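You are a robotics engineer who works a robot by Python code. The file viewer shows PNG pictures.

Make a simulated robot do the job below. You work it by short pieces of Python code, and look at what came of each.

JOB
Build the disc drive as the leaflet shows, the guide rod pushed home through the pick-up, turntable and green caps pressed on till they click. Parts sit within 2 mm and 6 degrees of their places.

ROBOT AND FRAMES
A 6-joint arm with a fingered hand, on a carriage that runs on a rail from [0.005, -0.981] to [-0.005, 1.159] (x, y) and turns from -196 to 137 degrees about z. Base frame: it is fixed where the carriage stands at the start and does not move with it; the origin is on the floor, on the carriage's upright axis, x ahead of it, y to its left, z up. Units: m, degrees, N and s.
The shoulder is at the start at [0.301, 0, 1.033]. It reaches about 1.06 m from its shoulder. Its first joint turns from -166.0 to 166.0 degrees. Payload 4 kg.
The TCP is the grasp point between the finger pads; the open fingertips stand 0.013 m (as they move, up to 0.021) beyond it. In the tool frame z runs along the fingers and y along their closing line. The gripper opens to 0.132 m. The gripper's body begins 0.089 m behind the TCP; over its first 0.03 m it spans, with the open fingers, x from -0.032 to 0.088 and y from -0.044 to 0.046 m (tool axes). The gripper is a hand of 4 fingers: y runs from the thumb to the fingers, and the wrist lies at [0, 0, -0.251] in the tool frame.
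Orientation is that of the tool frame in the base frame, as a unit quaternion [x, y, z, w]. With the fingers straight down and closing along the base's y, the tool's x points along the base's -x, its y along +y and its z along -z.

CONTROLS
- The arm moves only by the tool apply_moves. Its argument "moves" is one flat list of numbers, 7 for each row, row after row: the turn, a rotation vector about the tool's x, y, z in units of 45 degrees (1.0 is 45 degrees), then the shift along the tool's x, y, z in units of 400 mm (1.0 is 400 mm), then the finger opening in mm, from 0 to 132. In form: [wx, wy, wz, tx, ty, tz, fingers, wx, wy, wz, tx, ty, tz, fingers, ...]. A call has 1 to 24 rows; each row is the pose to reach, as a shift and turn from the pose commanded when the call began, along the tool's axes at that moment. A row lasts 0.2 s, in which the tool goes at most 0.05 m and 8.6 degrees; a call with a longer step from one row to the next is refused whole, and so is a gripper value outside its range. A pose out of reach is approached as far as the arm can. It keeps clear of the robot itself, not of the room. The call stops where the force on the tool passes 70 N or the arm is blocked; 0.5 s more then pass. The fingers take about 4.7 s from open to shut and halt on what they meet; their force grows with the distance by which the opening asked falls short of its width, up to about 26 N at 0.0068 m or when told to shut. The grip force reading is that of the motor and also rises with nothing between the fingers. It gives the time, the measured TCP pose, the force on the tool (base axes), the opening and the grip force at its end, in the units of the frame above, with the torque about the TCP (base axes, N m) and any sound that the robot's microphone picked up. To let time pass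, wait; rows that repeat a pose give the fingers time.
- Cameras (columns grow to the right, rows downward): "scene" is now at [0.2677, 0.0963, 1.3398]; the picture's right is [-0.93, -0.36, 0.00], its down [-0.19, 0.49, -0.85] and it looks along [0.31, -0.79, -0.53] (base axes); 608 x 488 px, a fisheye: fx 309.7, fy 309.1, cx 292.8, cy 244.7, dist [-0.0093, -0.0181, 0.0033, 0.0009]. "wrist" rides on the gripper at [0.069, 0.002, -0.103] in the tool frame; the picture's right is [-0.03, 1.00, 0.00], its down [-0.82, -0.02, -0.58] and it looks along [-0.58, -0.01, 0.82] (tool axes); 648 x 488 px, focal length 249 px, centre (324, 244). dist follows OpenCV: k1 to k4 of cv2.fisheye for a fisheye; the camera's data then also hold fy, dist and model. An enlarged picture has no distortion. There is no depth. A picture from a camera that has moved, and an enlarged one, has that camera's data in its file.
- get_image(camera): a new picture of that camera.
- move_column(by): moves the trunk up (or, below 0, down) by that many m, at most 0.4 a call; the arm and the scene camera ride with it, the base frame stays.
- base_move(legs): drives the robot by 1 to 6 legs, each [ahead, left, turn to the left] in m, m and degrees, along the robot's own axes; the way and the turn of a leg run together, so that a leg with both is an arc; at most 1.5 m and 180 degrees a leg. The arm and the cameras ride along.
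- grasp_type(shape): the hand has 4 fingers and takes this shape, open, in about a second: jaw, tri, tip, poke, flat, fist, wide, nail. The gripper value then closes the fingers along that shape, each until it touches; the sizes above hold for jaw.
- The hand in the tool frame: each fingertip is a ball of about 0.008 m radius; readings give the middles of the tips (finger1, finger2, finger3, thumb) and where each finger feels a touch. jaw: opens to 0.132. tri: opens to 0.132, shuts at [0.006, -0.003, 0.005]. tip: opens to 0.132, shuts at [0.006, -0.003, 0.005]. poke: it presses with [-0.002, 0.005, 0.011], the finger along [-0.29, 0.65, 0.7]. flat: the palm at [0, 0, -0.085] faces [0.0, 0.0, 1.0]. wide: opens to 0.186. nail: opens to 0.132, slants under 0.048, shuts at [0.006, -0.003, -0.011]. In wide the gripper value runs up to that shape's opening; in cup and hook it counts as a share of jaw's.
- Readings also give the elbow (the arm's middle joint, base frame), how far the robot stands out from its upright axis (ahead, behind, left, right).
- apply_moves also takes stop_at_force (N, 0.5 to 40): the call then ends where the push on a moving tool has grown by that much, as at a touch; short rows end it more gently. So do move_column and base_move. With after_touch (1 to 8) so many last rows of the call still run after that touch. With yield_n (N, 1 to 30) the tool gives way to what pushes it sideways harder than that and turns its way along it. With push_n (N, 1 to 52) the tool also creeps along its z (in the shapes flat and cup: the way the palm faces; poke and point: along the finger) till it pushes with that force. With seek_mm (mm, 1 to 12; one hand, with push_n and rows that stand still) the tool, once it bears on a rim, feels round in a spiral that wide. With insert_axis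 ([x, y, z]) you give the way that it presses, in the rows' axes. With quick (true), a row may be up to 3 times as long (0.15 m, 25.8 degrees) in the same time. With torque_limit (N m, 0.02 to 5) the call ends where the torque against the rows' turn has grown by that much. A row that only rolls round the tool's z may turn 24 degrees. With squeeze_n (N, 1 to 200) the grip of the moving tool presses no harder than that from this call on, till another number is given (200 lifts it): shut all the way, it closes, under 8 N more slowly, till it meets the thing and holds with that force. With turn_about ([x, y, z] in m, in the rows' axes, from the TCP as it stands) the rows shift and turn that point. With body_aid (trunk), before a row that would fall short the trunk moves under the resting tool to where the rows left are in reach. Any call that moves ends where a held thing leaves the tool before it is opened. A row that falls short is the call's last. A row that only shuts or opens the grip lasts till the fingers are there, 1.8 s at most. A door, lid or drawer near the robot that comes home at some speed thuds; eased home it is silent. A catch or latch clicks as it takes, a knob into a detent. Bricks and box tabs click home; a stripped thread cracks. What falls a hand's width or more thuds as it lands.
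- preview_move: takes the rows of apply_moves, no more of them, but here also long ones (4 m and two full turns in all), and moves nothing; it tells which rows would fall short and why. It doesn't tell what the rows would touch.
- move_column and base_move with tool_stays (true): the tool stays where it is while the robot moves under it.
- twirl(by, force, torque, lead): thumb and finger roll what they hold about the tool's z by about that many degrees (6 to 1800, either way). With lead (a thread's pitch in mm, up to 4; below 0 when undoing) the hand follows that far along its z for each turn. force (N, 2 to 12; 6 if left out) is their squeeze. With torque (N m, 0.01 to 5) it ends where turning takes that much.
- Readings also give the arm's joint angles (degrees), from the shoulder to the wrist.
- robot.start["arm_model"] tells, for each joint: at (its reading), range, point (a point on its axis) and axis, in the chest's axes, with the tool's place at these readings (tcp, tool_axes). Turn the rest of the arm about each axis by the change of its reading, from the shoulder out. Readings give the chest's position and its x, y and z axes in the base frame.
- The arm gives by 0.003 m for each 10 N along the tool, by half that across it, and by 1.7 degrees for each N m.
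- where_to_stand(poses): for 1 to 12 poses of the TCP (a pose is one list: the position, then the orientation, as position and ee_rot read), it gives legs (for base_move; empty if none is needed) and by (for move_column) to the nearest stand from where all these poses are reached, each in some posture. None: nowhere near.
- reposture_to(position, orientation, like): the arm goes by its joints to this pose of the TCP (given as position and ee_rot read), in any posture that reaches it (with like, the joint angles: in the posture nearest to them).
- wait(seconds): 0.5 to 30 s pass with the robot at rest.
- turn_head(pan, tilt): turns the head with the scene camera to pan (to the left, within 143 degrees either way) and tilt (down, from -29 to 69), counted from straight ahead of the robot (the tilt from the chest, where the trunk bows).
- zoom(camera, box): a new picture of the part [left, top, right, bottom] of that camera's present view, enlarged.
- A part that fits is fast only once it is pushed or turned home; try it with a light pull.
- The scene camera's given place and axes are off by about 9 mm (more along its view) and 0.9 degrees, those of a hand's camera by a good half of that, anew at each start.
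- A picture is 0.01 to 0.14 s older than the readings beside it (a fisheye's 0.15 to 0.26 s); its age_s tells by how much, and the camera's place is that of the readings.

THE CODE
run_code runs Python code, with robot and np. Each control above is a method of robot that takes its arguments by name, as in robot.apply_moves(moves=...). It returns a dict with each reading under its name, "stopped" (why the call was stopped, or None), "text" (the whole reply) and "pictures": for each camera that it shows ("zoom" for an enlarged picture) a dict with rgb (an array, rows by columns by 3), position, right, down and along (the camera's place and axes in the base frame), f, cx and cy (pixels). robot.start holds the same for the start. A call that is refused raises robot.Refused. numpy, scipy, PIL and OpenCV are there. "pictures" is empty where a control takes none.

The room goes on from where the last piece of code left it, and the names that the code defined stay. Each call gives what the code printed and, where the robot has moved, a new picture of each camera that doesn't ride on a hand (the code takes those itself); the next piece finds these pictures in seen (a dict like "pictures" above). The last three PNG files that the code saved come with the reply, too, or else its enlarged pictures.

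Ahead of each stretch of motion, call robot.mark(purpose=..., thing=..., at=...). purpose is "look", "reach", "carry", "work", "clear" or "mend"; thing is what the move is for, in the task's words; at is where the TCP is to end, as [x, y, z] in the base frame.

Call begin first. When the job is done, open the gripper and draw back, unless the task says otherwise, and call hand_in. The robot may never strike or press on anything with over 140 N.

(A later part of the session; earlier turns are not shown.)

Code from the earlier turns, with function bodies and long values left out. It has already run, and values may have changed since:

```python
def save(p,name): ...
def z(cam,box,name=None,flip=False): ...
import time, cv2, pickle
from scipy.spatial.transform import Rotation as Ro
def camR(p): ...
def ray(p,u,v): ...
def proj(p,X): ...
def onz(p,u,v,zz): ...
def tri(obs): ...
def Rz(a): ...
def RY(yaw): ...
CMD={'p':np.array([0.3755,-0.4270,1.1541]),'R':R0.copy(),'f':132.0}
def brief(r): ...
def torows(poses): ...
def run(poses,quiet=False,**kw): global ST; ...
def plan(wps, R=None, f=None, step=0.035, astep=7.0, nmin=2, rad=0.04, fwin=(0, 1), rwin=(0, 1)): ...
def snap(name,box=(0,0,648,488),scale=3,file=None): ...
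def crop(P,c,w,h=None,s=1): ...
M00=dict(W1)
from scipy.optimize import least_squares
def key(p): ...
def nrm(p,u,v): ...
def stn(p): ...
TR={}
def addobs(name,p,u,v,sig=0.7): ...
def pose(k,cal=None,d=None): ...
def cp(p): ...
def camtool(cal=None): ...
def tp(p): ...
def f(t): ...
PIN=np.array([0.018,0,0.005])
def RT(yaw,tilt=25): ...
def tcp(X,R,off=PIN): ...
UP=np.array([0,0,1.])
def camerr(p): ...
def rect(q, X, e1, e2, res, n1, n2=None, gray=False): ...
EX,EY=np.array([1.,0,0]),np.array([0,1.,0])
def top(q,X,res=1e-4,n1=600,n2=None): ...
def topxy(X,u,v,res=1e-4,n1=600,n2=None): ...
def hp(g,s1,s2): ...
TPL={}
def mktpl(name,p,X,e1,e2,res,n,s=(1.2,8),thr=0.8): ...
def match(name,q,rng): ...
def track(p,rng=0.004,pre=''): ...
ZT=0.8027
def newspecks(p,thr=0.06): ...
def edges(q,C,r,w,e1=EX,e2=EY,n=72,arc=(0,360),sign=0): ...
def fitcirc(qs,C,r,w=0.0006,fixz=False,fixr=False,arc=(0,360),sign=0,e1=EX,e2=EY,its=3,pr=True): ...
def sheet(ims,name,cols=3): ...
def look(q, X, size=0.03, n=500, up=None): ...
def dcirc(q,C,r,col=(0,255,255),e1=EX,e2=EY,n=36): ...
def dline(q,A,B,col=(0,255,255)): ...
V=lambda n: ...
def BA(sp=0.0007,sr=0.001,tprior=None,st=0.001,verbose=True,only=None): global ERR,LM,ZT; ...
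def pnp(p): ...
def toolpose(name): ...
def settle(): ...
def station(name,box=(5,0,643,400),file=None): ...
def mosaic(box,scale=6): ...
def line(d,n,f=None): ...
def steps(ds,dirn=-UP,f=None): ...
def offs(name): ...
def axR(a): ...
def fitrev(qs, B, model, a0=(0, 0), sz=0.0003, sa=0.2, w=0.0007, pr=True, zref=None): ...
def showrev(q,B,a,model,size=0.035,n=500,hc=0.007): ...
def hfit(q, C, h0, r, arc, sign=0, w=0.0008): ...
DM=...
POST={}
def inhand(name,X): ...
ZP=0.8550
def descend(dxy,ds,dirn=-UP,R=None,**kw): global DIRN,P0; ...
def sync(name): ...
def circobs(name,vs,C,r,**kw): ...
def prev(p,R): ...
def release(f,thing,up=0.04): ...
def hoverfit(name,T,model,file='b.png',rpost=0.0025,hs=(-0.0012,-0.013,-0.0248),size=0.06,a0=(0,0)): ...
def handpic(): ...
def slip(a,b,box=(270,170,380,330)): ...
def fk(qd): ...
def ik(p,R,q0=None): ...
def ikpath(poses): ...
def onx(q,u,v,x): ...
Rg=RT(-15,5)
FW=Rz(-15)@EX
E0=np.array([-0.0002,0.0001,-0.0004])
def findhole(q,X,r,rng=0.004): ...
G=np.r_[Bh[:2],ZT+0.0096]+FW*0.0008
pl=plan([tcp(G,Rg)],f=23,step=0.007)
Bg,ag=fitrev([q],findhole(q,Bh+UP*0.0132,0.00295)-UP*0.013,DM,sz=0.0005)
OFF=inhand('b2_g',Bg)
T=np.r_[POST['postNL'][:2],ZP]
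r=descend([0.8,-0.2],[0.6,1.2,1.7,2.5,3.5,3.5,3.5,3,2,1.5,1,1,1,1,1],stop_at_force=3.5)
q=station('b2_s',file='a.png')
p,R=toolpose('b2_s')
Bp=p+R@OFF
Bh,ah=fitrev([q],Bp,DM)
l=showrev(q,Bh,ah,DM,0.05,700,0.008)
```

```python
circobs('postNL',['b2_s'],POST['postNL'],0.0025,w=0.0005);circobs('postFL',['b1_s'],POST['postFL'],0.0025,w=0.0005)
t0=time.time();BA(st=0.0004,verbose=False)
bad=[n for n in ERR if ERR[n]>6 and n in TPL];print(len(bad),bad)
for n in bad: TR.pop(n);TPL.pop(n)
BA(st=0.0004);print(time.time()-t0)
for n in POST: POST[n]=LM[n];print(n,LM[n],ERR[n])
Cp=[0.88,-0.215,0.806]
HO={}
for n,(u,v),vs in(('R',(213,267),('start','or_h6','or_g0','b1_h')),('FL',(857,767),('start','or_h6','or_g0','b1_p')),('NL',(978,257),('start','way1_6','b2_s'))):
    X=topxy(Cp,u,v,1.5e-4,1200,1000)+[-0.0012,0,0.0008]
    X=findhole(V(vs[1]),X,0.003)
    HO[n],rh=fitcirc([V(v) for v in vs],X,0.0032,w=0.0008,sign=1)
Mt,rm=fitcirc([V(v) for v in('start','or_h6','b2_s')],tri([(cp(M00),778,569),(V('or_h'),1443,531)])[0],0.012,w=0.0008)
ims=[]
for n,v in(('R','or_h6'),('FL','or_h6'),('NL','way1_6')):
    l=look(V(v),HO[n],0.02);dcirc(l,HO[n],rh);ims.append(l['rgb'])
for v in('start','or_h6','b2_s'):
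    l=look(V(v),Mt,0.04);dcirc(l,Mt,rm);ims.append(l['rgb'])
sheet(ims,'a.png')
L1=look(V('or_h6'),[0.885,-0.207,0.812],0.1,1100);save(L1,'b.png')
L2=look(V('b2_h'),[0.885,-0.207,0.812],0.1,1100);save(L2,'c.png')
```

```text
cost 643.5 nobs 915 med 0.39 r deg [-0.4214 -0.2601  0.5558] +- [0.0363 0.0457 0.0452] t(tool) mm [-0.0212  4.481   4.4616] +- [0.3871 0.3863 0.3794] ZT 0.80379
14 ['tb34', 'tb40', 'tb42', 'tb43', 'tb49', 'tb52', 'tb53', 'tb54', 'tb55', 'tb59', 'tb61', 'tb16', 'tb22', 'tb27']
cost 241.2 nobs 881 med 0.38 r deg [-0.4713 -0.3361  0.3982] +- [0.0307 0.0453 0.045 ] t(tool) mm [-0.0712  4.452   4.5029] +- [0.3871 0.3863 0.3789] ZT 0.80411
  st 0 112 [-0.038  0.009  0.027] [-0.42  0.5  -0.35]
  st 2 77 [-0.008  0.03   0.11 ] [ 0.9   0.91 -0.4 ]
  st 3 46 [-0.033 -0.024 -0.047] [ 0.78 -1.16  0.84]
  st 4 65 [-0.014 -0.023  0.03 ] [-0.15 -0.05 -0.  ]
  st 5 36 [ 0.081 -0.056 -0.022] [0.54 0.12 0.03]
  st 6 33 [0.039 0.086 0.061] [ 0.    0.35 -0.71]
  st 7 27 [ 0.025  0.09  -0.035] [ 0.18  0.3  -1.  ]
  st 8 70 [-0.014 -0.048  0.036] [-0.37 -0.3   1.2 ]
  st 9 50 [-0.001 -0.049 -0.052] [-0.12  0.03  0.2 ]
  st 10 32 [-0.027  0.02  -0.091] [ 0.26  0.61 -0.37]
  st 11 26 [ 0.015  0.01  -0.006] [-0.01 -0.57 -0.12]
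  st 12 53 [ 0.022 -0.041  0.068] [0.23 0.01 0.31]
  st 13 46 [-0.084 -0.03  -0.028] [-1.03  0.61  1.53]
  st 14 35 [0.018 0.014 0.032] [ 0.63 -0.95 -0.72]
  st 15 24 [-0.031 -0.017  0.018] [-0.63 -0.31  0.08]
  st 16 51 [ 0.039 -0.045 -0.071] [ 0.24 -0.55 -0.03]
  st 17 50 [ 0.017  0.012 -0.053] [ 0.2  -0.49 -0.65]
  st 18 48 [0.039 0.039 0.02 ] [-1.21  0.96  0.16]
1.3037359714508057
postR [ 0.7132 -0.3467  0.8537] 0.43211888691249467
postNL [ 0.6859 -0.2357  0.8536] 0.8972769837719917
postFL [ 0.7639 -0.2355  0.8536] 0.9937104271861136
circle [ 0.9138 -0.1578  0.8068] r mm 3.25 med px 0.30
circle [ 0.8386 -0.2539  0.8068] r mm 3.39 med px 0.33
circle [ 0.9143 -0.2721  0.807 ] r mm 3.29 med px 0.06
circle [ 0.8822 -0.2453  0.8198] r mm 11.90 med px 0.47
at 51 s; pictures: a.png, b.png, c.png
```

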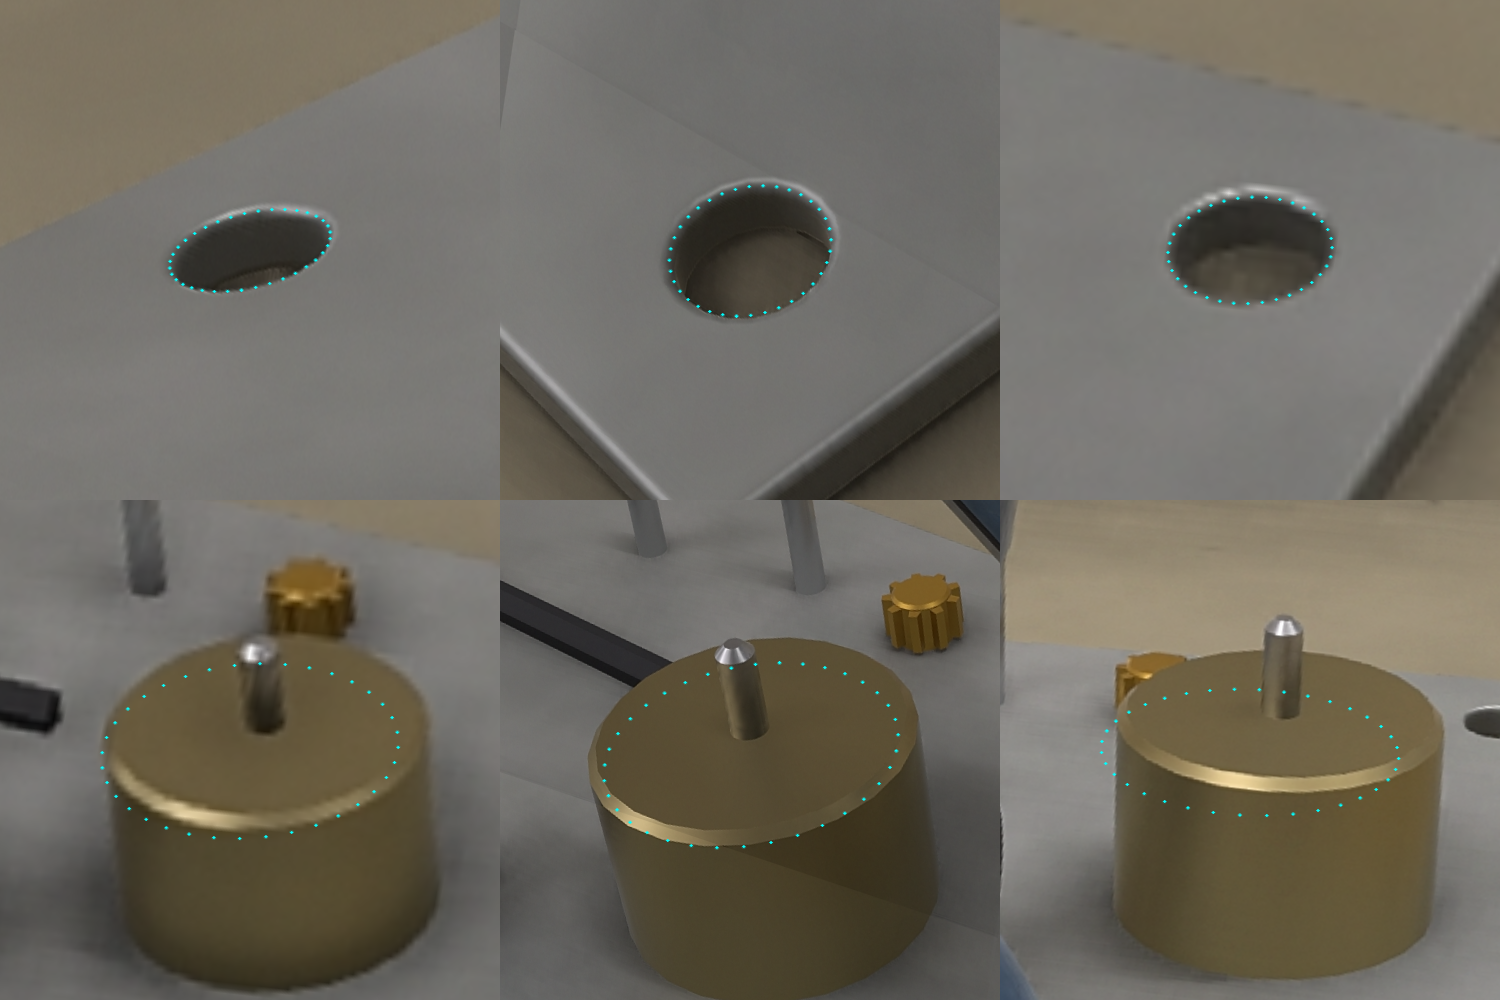

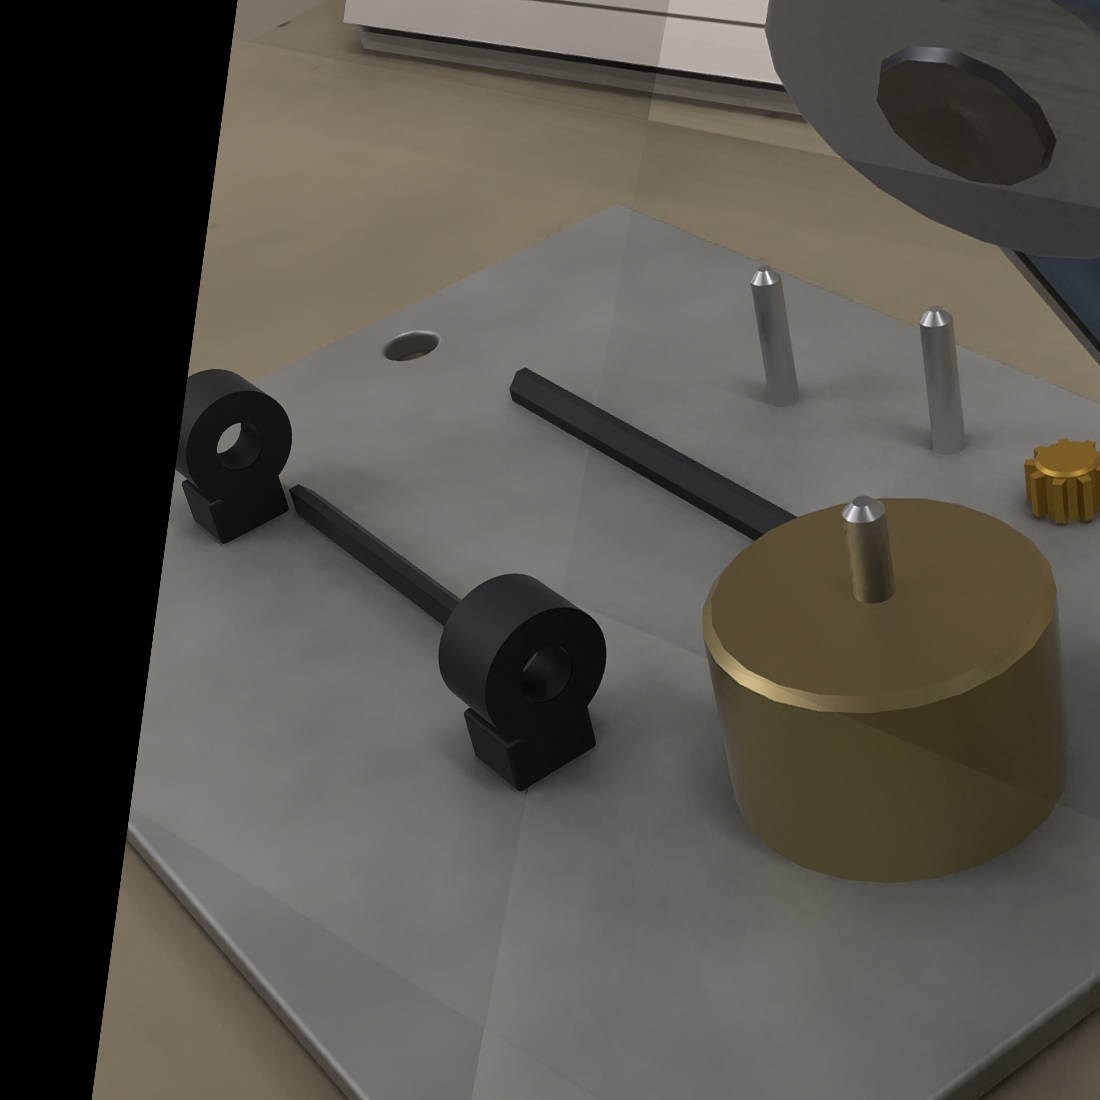

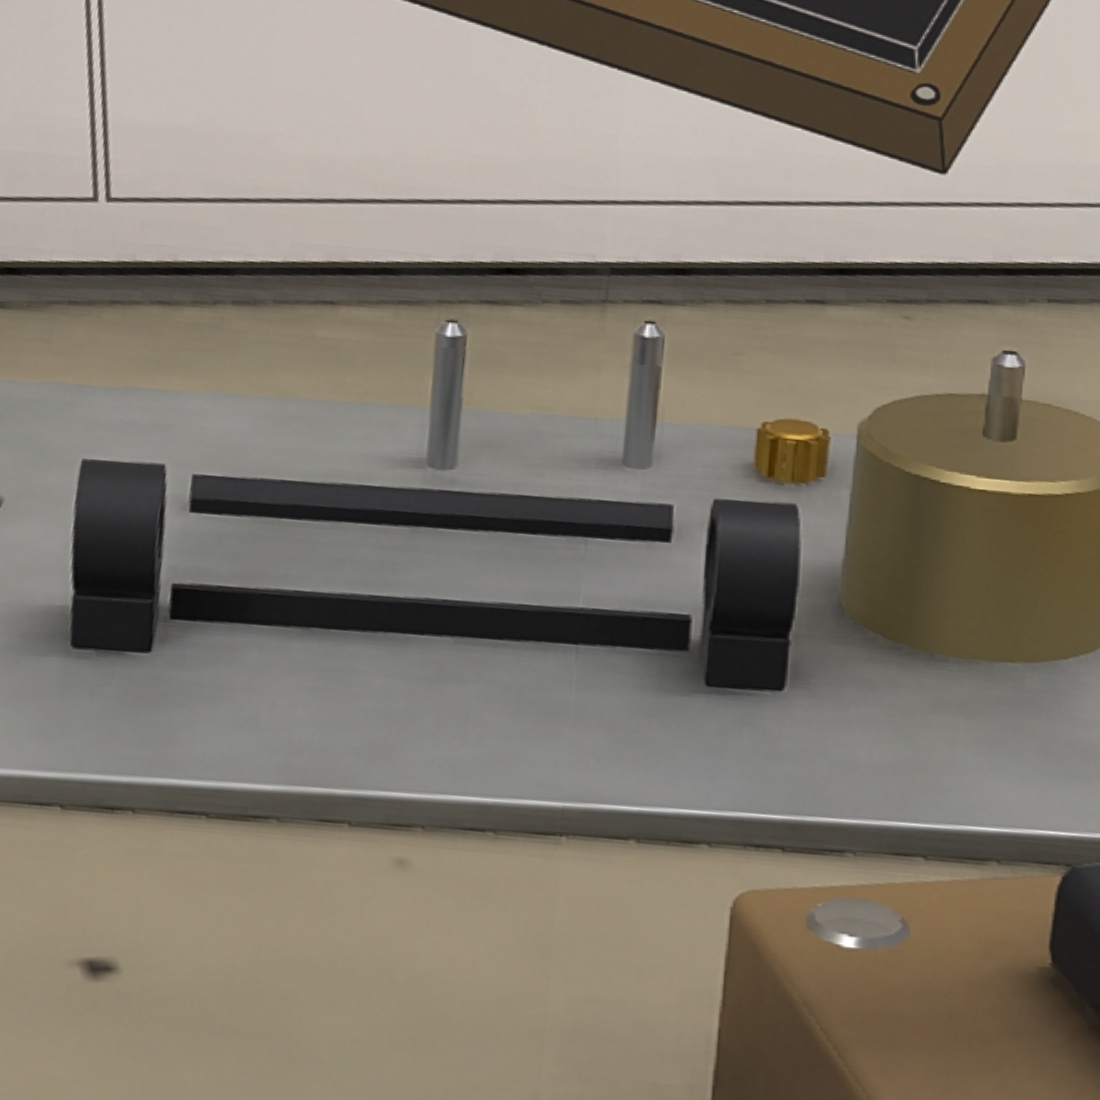

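```python
def rigid2(A,B):
    A=np.array(A)[:,:2];B=np.array(B)[:,:2];a=A-A.mean(0);b=B-B.mean(0)
    th=np.arctan2((a[:,0]*b[:,1]-a[:,1]*b[:,0]).sum(),(a*b).sum());Rm=Rz(np.degrees(th))[:2,:2];t=B.mean(0)-Rm@A.mean(0)
    return np.degrees(th),t,(A@Rm.T+t-B)*1e3
PS=np.array([POST['postNL'],POST['postFL'],POST['postR']]);HS=np.array([HO['NL'],HO['FL'],HO['R']])
print(rigid2(HS,PS))
O=PS[:2].mean(0);ux=PS[1]-PS[0];yawB=np.degrees(np.arctan2(ux[1],ux[0]));HL=(PS-O)@Rz(yawB);HL[:,2]=0;print(yawB,HL*1e3)
yawP,tP,e=rigid2(HL,HS);OP=np.r_[tP,ZT+0.003];print(yawP,OP)
def toP(X): return (np.array(X)-OP)@Rz(yawP)
ft={'shaft_top':((863,500),(1008,352)),'shaft_base':((874,591),(1000,435)),'pinW_top':((935,308.5),(650,321)),'pinR_top':((765,268.5),(452,321)),'pinW_b':((948,446),(637,465)),'pinR_b':((783,399),(442,466)),'pinion':((1067,457),(795,427)),
'brL_outer_b':((521,790),(785,690)),'brR_inner_b':((223,543),(152,653)),'rail1_endR_top':((290,490),(173,586)),'rail1_endR_b':((296,511),(171,616)),'rail2_endR_b':((512,402),(190,511)),'rail2_endR_m':((510,389),(190,497)),'rail2_endR_t':((514,374),(192,478)),'rail2_endR_t2':((526,368),(193,475))}
PF={}
for k,(a,b) in ft.items():
    X,e=tri([(L1,*a),(L2,*b)]);PF[k]=toP(X);print(k,(PF[k]*1e3).round(1),np.round(e[0]*1e3,2))
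for k,u in {'corner':(618,205),'brL_o_far':(521,790),'brL_o_near':(596,743),'brL_i_far':(476,755),'brR_i_far':(223,543),'brR_i_near':(289,510),'brR_o_far':(194,519),'rail1':(296,511),'rail2':(512,402)}.items(): print(k,(toP(onz(L1,*u,OP[2]))*1e3).round(1))
for k,u in {'rail1L':(690,650),'rail2L':(671,542)}.items(): print(k,(toP(onz(L2,*u,OP[2]))*1e3).round(1))
for u in((754,468),(1023,508),(683,601)): print((toP(onz(cp(M00),*u,OP[2]))*1e3).round(1))
def fromP(x,O=None,yaw=None): return (OP if O is None else O)+Rz(yawP if yaw is None else yaw)@np.array(x)
Mt,rm=fitcirc([V(v) for v in('start','or_h6','b2_s','b2_h')],fromP(PF['shaft_base']),0.0122,w=0.0005);print(toP(Mt)*1e3)
```

```text
(np.float64(-166.44237084522106), array([ 1.6386, -0.2858]), array([[ 0.0646,  0.0273],
       [-0.1062, -0.0768],
       [ 0.0416,  0.0494]]))
0.14453035840140516 [[ -39.0196   -0.        0.    ]
 [  39.0196    0.        0.    ]
 [ -11.9462 -111.0816    0.    ]]
166.58690120362246 [ 0.8764 -0.263   0.8071]
shaft_top [ -0.2 -16.1  24.9] 0.03
shaft_base [  0.  -15.9  17. ] 0.05
pinW_top [-34.6 -46.2  15. ] 0.06
pinR_top [-30.6 -66.   14.9] 0.02
pinW_b [-34.4 -46.3  -0.1] 0.06
pinR_b [-30.3 -66.   -0.1] 0.07
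pinion [-34.5 -30.6   4.9] 0.01
brL_outer_b [ 22.8 -36.    0.1] 0.07
brR_inner_b [ 23.  -91.    0.1] 0.1
rail1_endR_top [ 14.8 -89.8   3. ] 0.11
rail1_endR_b [ 14.9 -89.9   0.2] 0.0
rail2_endR_b [-12.2 -89.9  -0. ] 0.14
rail2_endR_m [-12.4 -90.    1.4] 0.07
rail2_endR_t [-13.3 -89.9   2.9] 0.13
rail2_endR_t2 [-14.9 -90.    2.8] 0.02
corner [ -48.  -119.1    0. ]
brL_o_far [ 22.7 -36.2   0. ]
brL_o_near [ 14.9 -36.3   0. ]
brL_i_far [ 22.9 -42.9   0. ]
brR_i_far [ 22.9 -91.3   0. ]
brR_i_near [ 15.2 -91.1   0. ]
brR_o_far [ 22.9 -98.2   0. ]
rail1 [ 14.7 -90.3   0. ]
rail2 [-12.1 -89.6   0. ]
rail1L [ 14.7 -43.8   0. ]
rail2L [-12.4 -44.    0. ]
[50.1 10.1  0. ]
[  48.9 -118.8    0. ]
[-46.7  10.2   0. ]
circle [ 0.8802 -0.2474  0.8241] r mm 12.14 med px 0.04
[ -0.0286 -15.9891  16.9846]
at 51 s; pictures: none, as the robot has not moved
```

```python
YT=[-15.,5.]
def planyt(wps,yaw,tilt,off=PIN,f=None,step=0.03,astep=8.0,rad=0.03,rwin=(0,1),fwin=(0,1),a=0.2,n=None):
    # wps: way of the tool point `off`; yaw and lean are blended in time
    p0=CMD['p'].copy();CMD['p']=p0+CMD['R']@off
    base=plan(wps,f=f,step=step,rad=rad)
    ang=np.hypot(yaw-YT[0],tilt-YT[1])
    n=n or int(min(24,max(len(base),np.ceil(ang/(1-a)/astep/(rwin[1]-rwin[0])))))
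    base=plan(wps,f=f,step=10,nmin=n,rad=rad,fwin=fwin);CMD['p']=p0
    def ease(t):
        t=np.clip(t,0,1);v=1/(1-a);return v*t*t/(2*a) if t<a else (1-v*(1-t)**2/(2*a) if t>1-a else v*(t-a/2))
    out=[]
    for k,(X,_,ff) in enumerate(base):
        u=ease(((k+1)/n-rwin[0])/(rwin[1]-rwin[0]));Rm=RT(YT[0]+(yaw-YT[0])*u,YT[1]+(tilt-YT[1])*u);out.append((X-Rm@off,Rm,ff))
    return out
def chk(pl):
    P=[(CMD['p'],CMD['R'],0)]+pl
    print('rows',len(pl),'max step mm',max(np.linalg.norm(a[0]-b[0]) for a,b in zip(P,P[1:]))*1e3,'deg',max(np.degrees(Ro.from_matrix(a[1].T@b[1]).magnitude()) for a,b in zip(P,P[1:])))
    Q=ikpath(pl);print('q end',Q[-1],'max dq',np.abs(np.diff(Q,axis=0)).max(0),'min',Q.min(0),'max',Q.max(0))
    print(robot.preview_move(moves=torows(pl))['text'])
yg=yawP-360;G=np.r_[Mt[:2],OP[2]+0.0112]
CMD['f']=26
pl=planyt([CMD['p']+CMD['R']@PIN+UP*0.05,np.r_[G[:2],0.888],G+UP*0.03],yg,12,f=34,a=0.08,rwin=(0.05,1),n=24,fwin=(0.2,0.5));CMD['f']=0
chk(pl)
for p,R,f in pl[:7]: print(p+R@PIN,p+R@[-0.018,0.021,0.005],p+R@[-0.018,-0.021,0.005])
```

```text
rows 24 max step mm 13.231337738852593 deg 8.512114590992903
q end [22.7 47.2 -0.  79.  -2.1 65.7 81.8  0. ] max dq [ 1.1  2.3  0.   4.   1.9  3.2 11.   0. ] min [  21.5   20.9   -0.    79.   -12.1   26.4 -109.5    0. ] max [ 31.7  47.2  -0.  123.5   3.2  65.7  81.8   0. ]
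every row is in reach
fingertips at the last pose, as now bent (base frame): [[0.878, -0.259, 0.846], [0.845, -0.244, 0.855], [0.848, -0.234, 0.855], [0.884, -0.235, 0.847]]
[ 0.6854 -0.2349  0.8416] [ 0.7255 -0.2239  0.8448] [ 0.7146 -0.2645  0.8448]
[ 0.6854 -0.2349  0.8453] [ 0.7258 -0.2249  0.8485] [ 0.7139 -0.2652  0.8485]
[ 0.6854 -0.2349  0.8514] [ 0.7266 -0.2292  0.8547] [ 0.7105 -0.268   0.8547]
[ 0.6854 -0.2349  0.8599] [ 0.727  -0.2354  0.8635] [ 0.7053 -0.2714  0.8635]
[ 0.6866 -0.235   0.8708] [ 0.7276 -0.2416  0.8746] [ 0.7008 -0.274   0.8746]
[ 0.6927 -0.2354  0.8826] [ 0.7322 -0.2479  0.8865] [ 0.701  -0.276   0.8865]
[ 0.7055 -0.2362  0.8891] [ 0.7427 -0.2545  0.8933] [ 0.7077 -0.2776  0.8933]
at 51 s; pictures: scene
```

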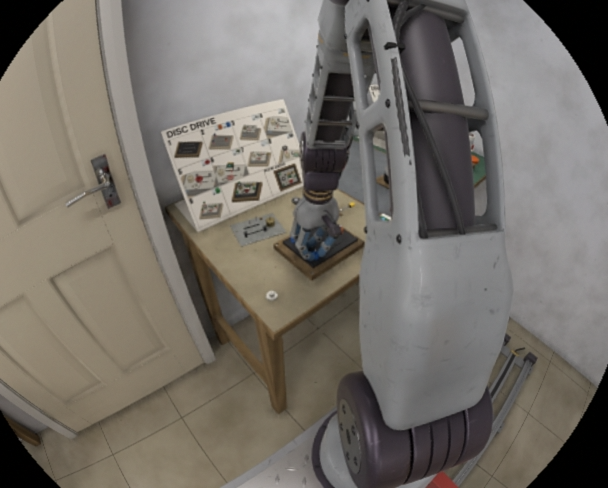

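```python
release(26,'blue damper')
Rg=RT(yg,12)
robot.mark(purpose='reach',thing='drive plate',at=tcp(G,Rg).tolist())
r=run(pl);YT[:]=[yg,12]
q=station('pl_h',box=(5,0,643,488),file='a.png')
```

```text
t 58.1 pos [0.8642, -0.2426, 0.8543] err(mm) [ 0.2  1.  -2.6] rot err [0.12 0.12 0.13] F [-0.1, -0.2, 0.5] T [0.01, 0.01, 0.01] open 0.0318 gf 0.1 stopped None
    fingertips: [[0.0177, 0.0257, 0.006], [-0.0181, 0.0242, 0.0067], [-0.0185, -0.0239, 0.0064], [0.0181, -0.0245, 0.0055]]
    joint angles: [22.6, 47.2, 0.0, 79.2, -2.0, 65.6, 81.8]
    joints allow a turn about the tool's z of: [90.0, -250.0]
pl_h {'tb': 12} n 12 out 0 med 0.31 d [ 0.08  0.08 -0.01] [-1.4  0.6  0.1] | tcp-cmd mm [-2.24 -0.12 -0.96] rot [0.16 0.13 0.08]
at 58 s; pictures: scene, a.png
```

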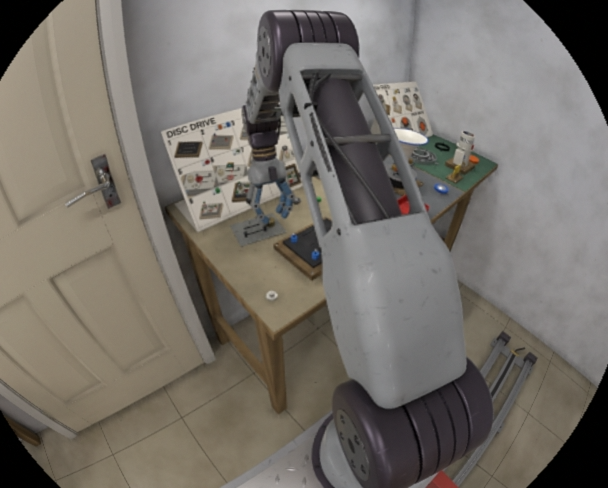

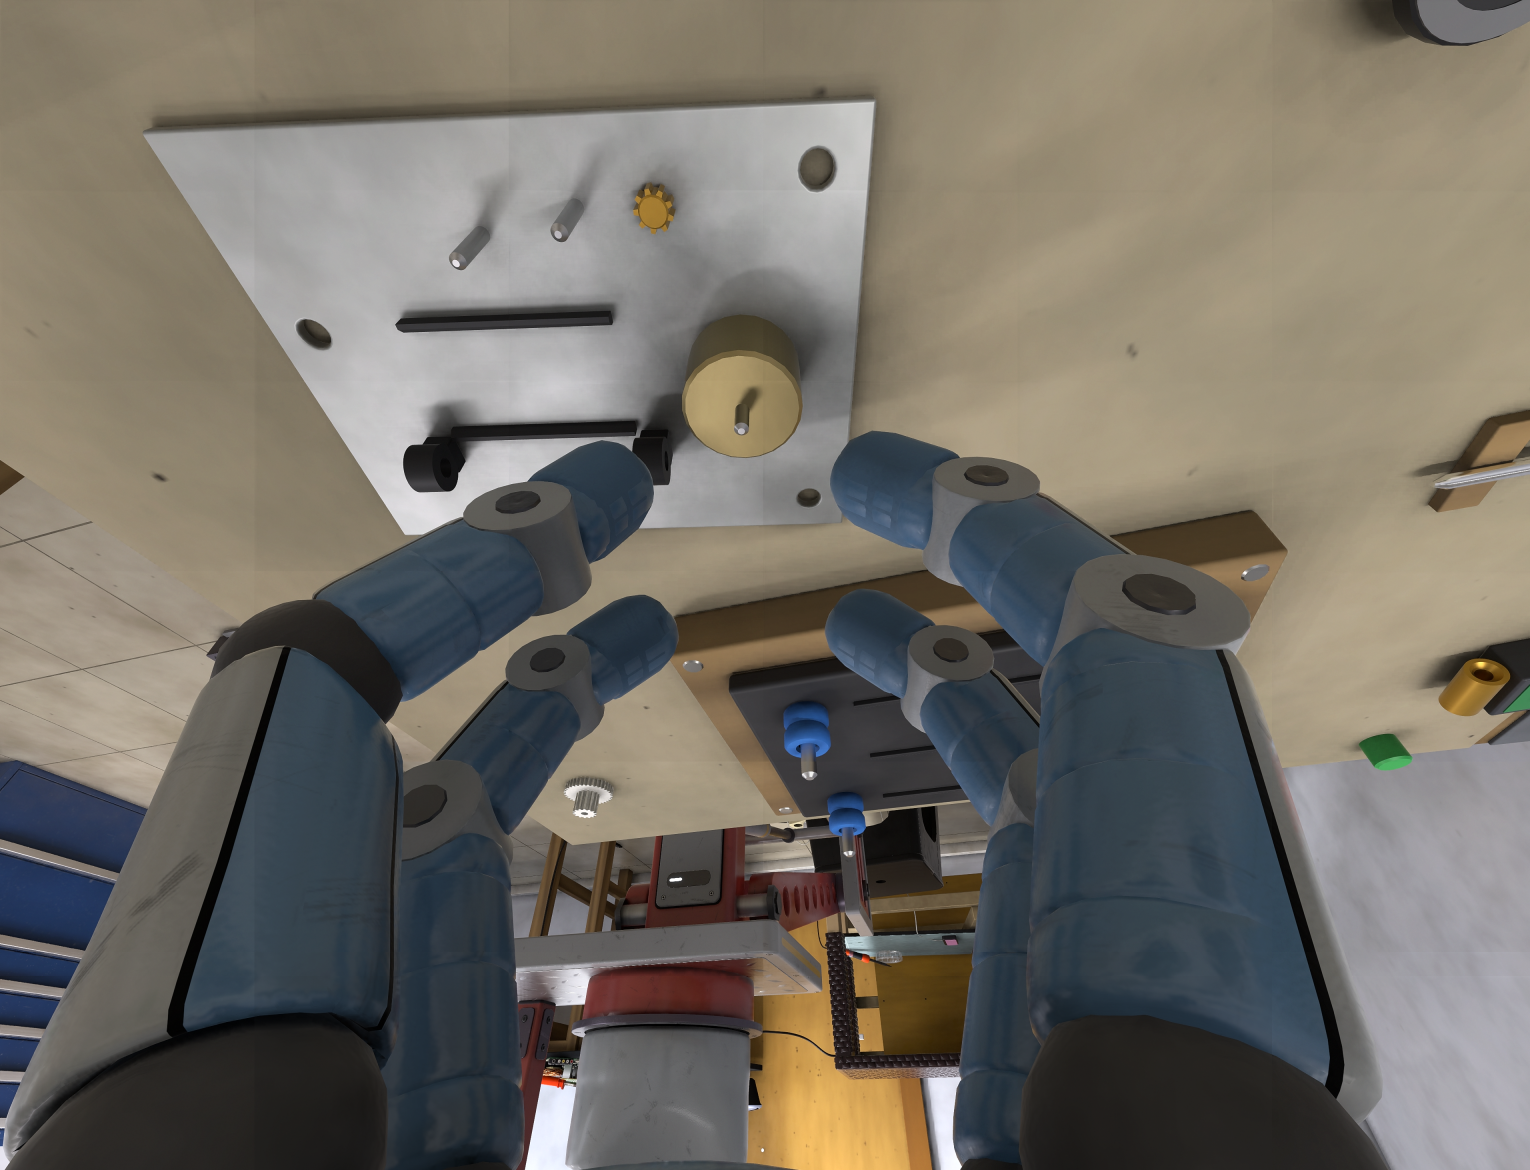

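```python
def fitrigid(qs,O,Rm,model,w=0.0007,pr=True,its=4,prior=None):
    # model: name -> (centre, r, sign, arc); circles lie square to the body's z
    O=np.array(O,float);Rm=Rm.copy()
    for it in range(its):
        E=[]
        for q in qs:
            for n,(c,r,sg,arc) in model.items():
                C=O+Rm@c;u=proj(q,C);h,wd=q['rgb'].shape[:2]
                if not(30<u[0]<wd-30 and 30<u[1]<h-30): continue
                e=edges(q,C,r,min(w*(1,0.7,0.5,0.4,0.4,0.4)[it],0.45*r),Rm[:,0],Rm[:,1],n=48 if r>0.002 else 24,arc=arc,sign=sg)
                E.append((n,q,np.array(c),r,np.c_[(e[:,0]-q['cx'])/q['f'],(e[:,1]-q['cy'])/q['f'],np.ones(len(e))]@camR(q).T))
        def f(y,sep=False):
            R2=Ro.from_rotvec(y[3:]).as_matrix()@Rm;N=R2[:,2];out=[]
            for n,q,c,r,D in E:
                C=O+y[:3]+R2@c;t=((C-q['position'])@N)/(D@N);X=q['position']+D*t[:,None];out.append((np.linalg.norm(X-C,axis=1)-r)*q['f']/t)
            if sep: return out
            e=np.concatenate(out);e=np.sign(e)*np.sqrt(np.log1p(e*e))
            return np.r_[e,y[:3]/0.01,y[3:]/0.2,[] if prior is None else prior(O+y[:3],R2)]
        o=least_squares(f,np.zeros(6),x_scale=[1e-4]*3+[1e-3]*3);y=o.x;rs=f(y,True);O=O+y[:3];Rm=Ro.from_rotvec(y[3:]).as_matrix()@Rm
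    if pr: print('O',(O*1e3).round(2),'ypr',Ro.from_matrix(Rm).as_euler('ZYX',degrees=True).round(2),[(e[0],round(float(np.median(np.abs(r))),1)) for e,r in zip(E,rs)])
    return O,Rm
q=V('pl_h')
PL={}
for n,c,r,sg,vs in(('hNL',HL[0]-UP*0.0002,0.0033,1,('pl_h','way1_6','b2_s')),('hFL',HL[1]-UP*0.0002,0.0033,1,('pl_h','or_h6')),('hR',HL[2]-UP*0.0002,0.0033,1,('pl_h','or_h6')),('mot',[0,-0.016,0.017],0.01215,0,('pl_h','or_h6','b2_s')),('shaft',[0,-0.016,0.0242],0.0015,0,('pl_h','or_h6')),('pinW',[-0.0345,-0.0462,0.0138],0.0015,0,('pl_h','or_h6')),('pinR',[-0.0305,-0.066,0.0138],0.0015,0,('pl_h','or_h6'))):
    C,rr=fitcirc([V(v) for v in vs],fromP(c),r,w=0.0005,sign=sg,pr=False);print(n,(toP(C)*1e3).round(2),round(rr*1e3,2));PL[n]=(np.array(c),r,sg,(0,360))
O1,R1=fitrigid([q],OP,Rz(yawP),PL)
def showrigid(q,O,Rm,model,name='b.png',extra=()):
    ims=[]
    for n,(c,r,sg,arc) in model.items():
        C=O+Rm@c;l=look(q,C,max(0.016,2.6*r),400);dcirc(l,C,r,e1=Rm[:,0],e2=Rm[:,1],n=20)
        for X,rr in extra: dcirc(l,X,rr,(255,255,0),n=16)
        ims.append(l['rgb'])
    sheet(ims,name,4)
showrigid(q,O1,R1,PL)
save(top(q,fromP([-0.033,-0.048,0.005]),5e-5,1200,700),'c.png')
```

```text
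hNL [-38.91  -0.08  -0.14] 3.42
hFL [38.96  0.04 -0.1 ] 3.41
hR [ -11.91 -111.13   -0.3 ] 3.35
mot [ -0.07 -16.    16.97] 12.15
shaft [ -0.08 -16.01  24.13] 1.54
pinW [-34.55 -46.24  13.88] 1.52
pinR [-30.52 -66.05  13.87] 1.52
O [ 876.46 -262.97  807.09] ypr [166.7   -0.23  -0.01] [('hNL', 1.7), ('hFL', 0.9), ('hR', 1.8), ('mot', 0.7), ('shaft', 0.5), ('pinW', 0.6), ('pinR', 0.5)]
at 58 s; pictures: b.png, c.png
```

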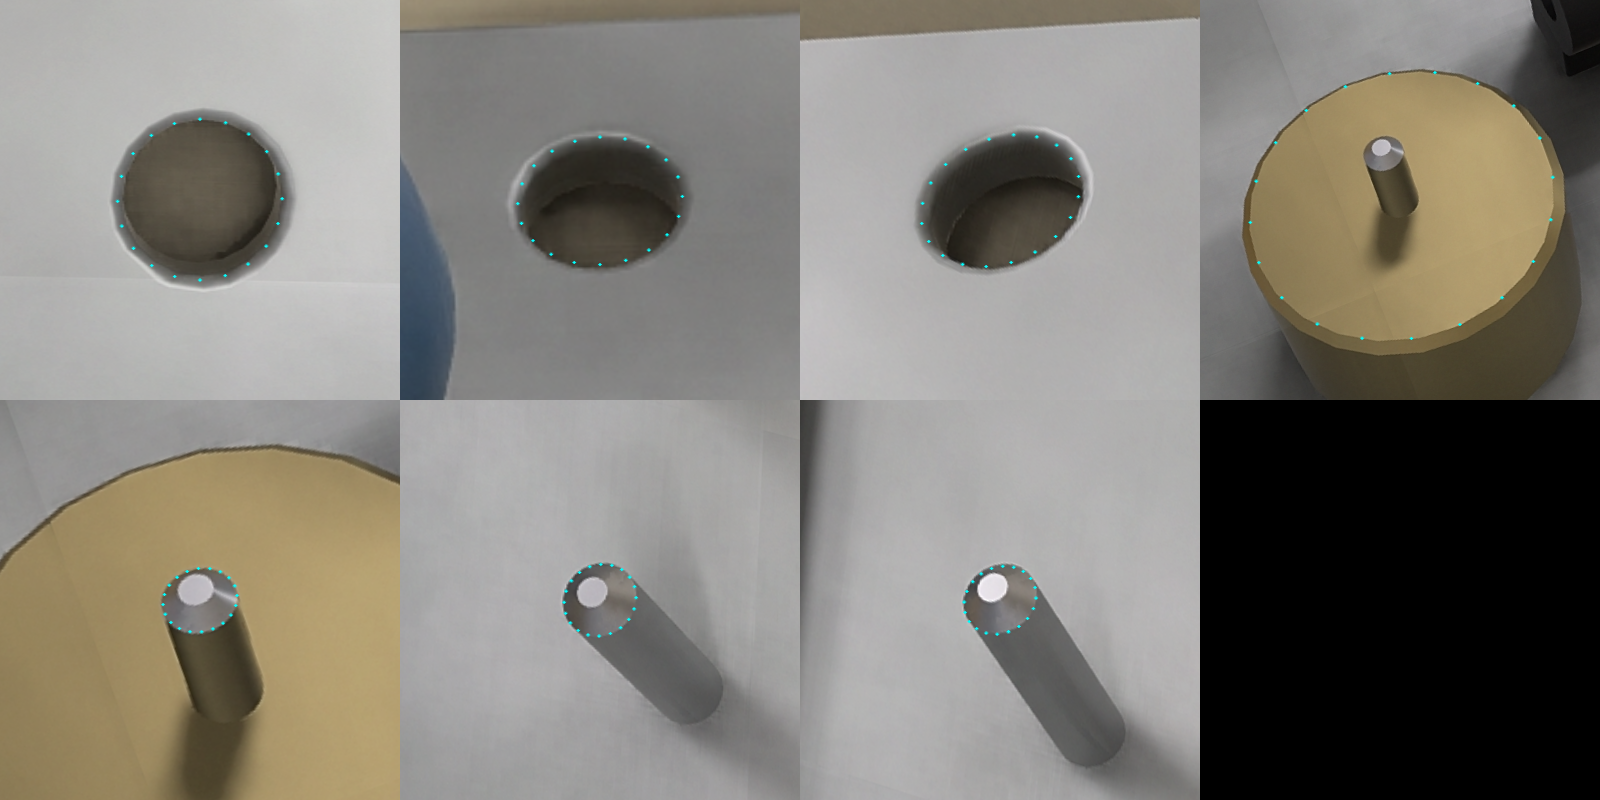

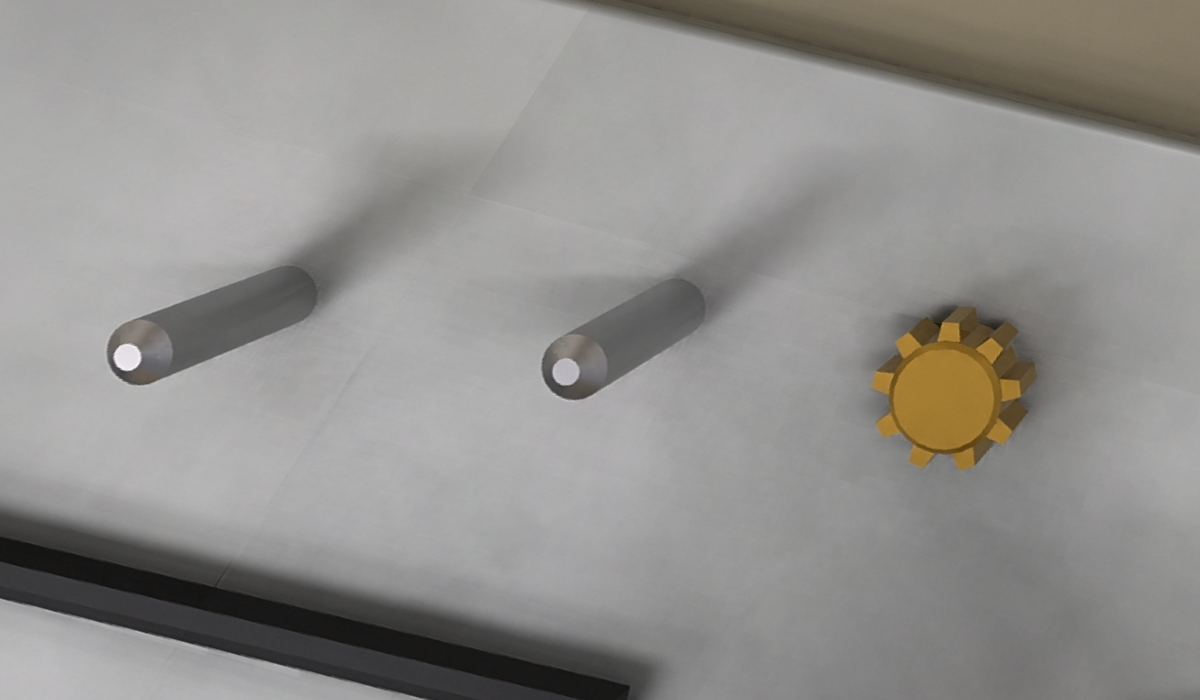

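```python
for n in('hNL','hFL','hR'): PL[n]=(np.r_[PL[n][0][:2],-0.00012],0.0034,1,(0,360))
PL['pinW']=(np.array([-0.03455,-0.04624,0.01385]),0.00152,0,(0,360));PL['pinR']=(np.array([-0.03052,-0.06605,0.01385]),0.00152,0,(0,360));PL['shaft']=(np.array([0,-0.016,0.02415]),0.00153,0,(0,360))
FW=Rz(yg)@EX
G=np.r_[Mt[:2],OP[2]+0.0115]+[0.0008,0,0.0004]
r=run(plan([tcp(G,Rg)],step=0.008),stop_at_force=5)
q=station('pl_g0',file='a.png');O1,R1=fitrigid([q],OP,Rz(yawP),{k:v for k,v in PL.items() if k!='hFL'})
p,R=toolpose('pl_g0');print('motor axis in tool',R.T@(O1+R1@[0,-0.016,0.0115]-p)*1e3)
```

```text
t 59.7 pos [0.8656, -0.2443, 0.8258] err(mm) [ 0.8 -0.7 -1.8] rot err [0.12 0.12 0.13] F [-1.0, -0.1, -0.3] T [0.01, 0.01, -0.02] open 0.0318 gf 0.0 stopped None
    fingertips: [[0.0177, 0.0257, 0.006], [-0.0181, 0.0242, 0.0067], [-0.0185, -0.0239, 0.0064], [0.0181, -0.0245, 0.0055]]
    joint angles: [22.6, 49.6, 0.0, 79.4, -2.1, 62.9, 81.8]
    joints allow a turn about the tool's z of: [90.0, -250.0]
pl_g0 {'tb': 10} n 10 out 0 med 0.40 d [-0.05 -0.02  0.07] [-1.7  0.4  0.7] | tcp-cmd mm [-1.6  -0.59 -1.63] rot [0.17 0.13 0.14]
O [ 876.41 -262.97  806.93] ypr [166.6    0.04  -0.01] [('hNL', 1.6), ('hR', 1.0), ('mot', 0.7), ('shaft', 0.4), ('pinW', 0.5), ('pinR', 0.8)]
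motor axis in tool [18.3695 -0.7357  3.8005]
at 60 s; pictures: scene, a.png
```

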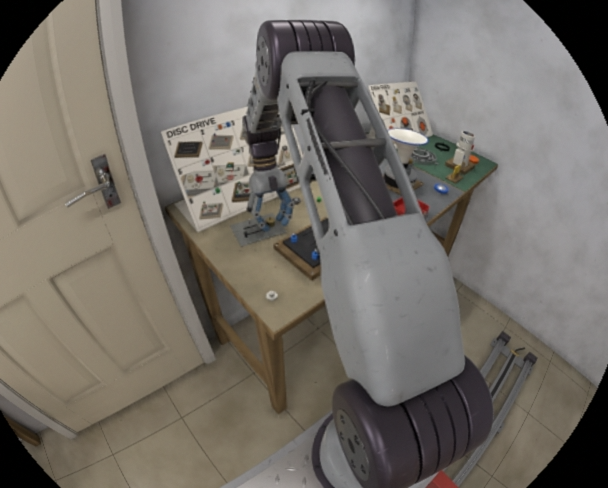

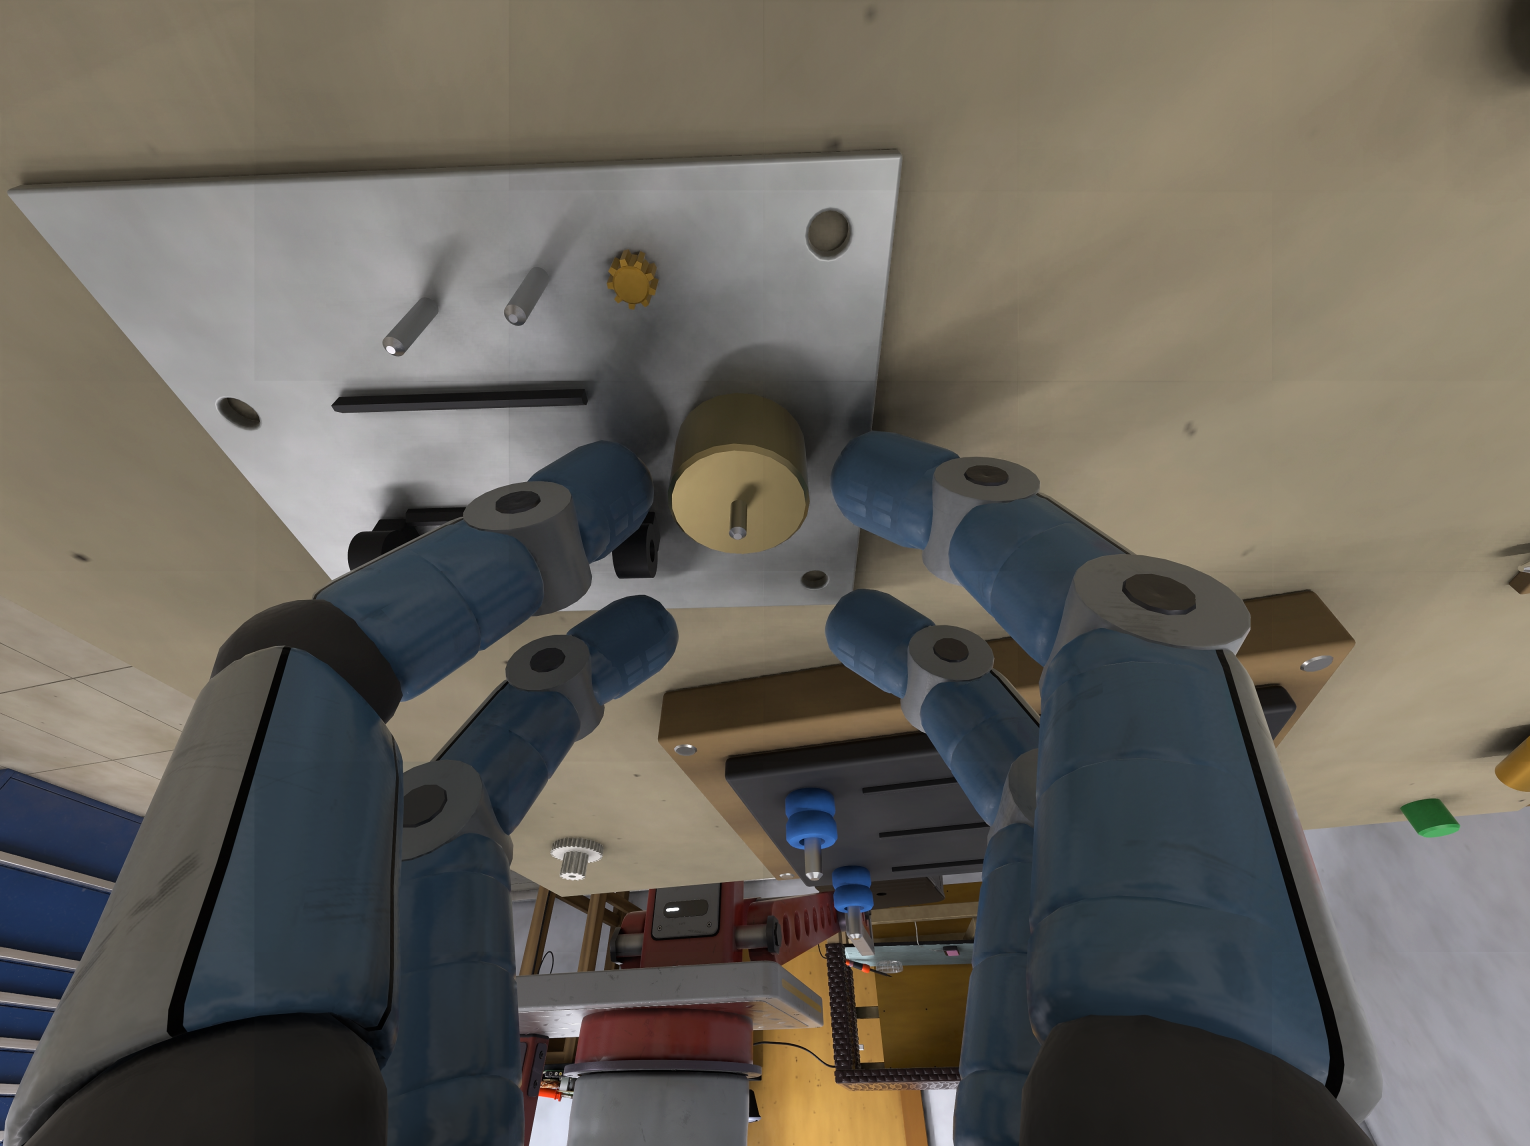

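```python
r=run([(CMD['p'],CMD['R'],0)],squeeze_n=18)
q=station('pl_g');PLv={k:v for k,v in PL.items() if k!='hFL'}
def platefit(q,O,Rm,model=None,rng=0.005):
    # coarse: find two holes and the shaft, then fit
    model=model or PLv
    for w in(0.0016,0.0007): O,Rm=fitrigid([q],O,Rm,model,w=w,pr=w<0.001)
    return O,Rm
O2,R2=platefit(q,O1,R1);showrigid(q,O2,R2,PLv,'a.png')
assert r['gripper_force']>10
OT=np.r_[O[:2],0.8303+0.014+0.003];Rp=RT(yawB,12)
robot.mark(purpose='carry',thing='drive plate',at=tcp(OT,Rp,inhand('pl_g',O2)).tolist())
r=run(plan([CMD['p']+UP*0.016],step=0.006))
q=station('pl_l',file='c.png');O3,R3=platefit(q,toolpose('pl_l')[0]+toolpose('pl_l')[1]@inhand('pl_g',O2),R2);showrigid(q,O3,R3,PLv,'b.png')
```

```text
t 61.6 pos [0.8654, -0.2442, 0.8256] err(mm) [ 0.6 -0.6 -2. ] rot err [0.12 0.12 0.13] F [-0.7, 0.6, -0.4] T [0.03, 0.01, 0.0] open 0.0143 gf 18.5 stopped None
    mean force: [0.13, 0.03, 0.18]
    fingertips: [[0.0179, 0.018, 0.0051], [-0.0177, 0.0047, 0.0038], [-0.0184, -0.0046, 0.0038], [0.0181, -0.0184, 0.0055]]
    touch: [[0.0187, 0.0126, 0.0047], -, -, [0.018, -0.0127, 0.0051]]
    joint angles: [22.6, 49.6, 0.0, 79.5, -2.1, 62.9, 81.8]
    joints allow a turn about the tool's z of: [90.0, -250.0]
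pl_g {'tb': 9} n 9 out 0 med 0.57 d [-0.06 -0.03  0.07] [-1.8  0.4  0.8] | tcp-cmd mm [-1.8  -0.47 -1.82] rot [0.17 0.15 0.14]
O [ 876.22 -263.33  807.33] ypr [166.52   0.15   0.16] [('hNL', 2.0), ('hR', 1.0), ('mot', 0.8), ('shaft', 0.5), ('pinW', 0.5), ('pinR', 0.6)]
t 62.8 pos [0.8658, -0.2439, 0.842] err(mm) [ 1.  -0.3 -1.6] rot err [0.01 0.13 0.14] F [-0.4, 0.1, -1.6] T [-0.08, 0.02, 0.0] open 0.0144 gf 17.9 stopped None
    fingertips: [[0.0179, 0.018, 0.0051], [-0.0177, 0.0047, 0.0038], [-0.0184, -0.0046, 0.0038], [0.0181, -0.0184, 0.0055]]
    touch: [[0.0184, 0.0136, 0.0051], -, -, [0.019, -0.0123, 0.0058]]
    joint angles: [22.6, 48.5, 0.0, 79.0, -2.1, 64.5, 81.8]
    joints allow a turn about the tool's z of: [90.0, -250.0]
pl_l {'tb': 10} n 10 out 1 med 0.40 d [ 0.07  0.08 -0.06] [-2.2  0.4 -0.8] | tcp-cmd mm [-1.39 -1.07 -2.09] rot [0.1  0.16 0.14]
O [ 876.63 -264.14  823.33] ypr [166.46   0.31   0.93] [('hNL', 1.4), ('hR', 0.8), ('mot', 1.0), ('shaft', 0.7), ('pinW', 0.6), ('pinR', 0.6)]
at 63 s; pictures: scene, a.png, c.png, b.png
```

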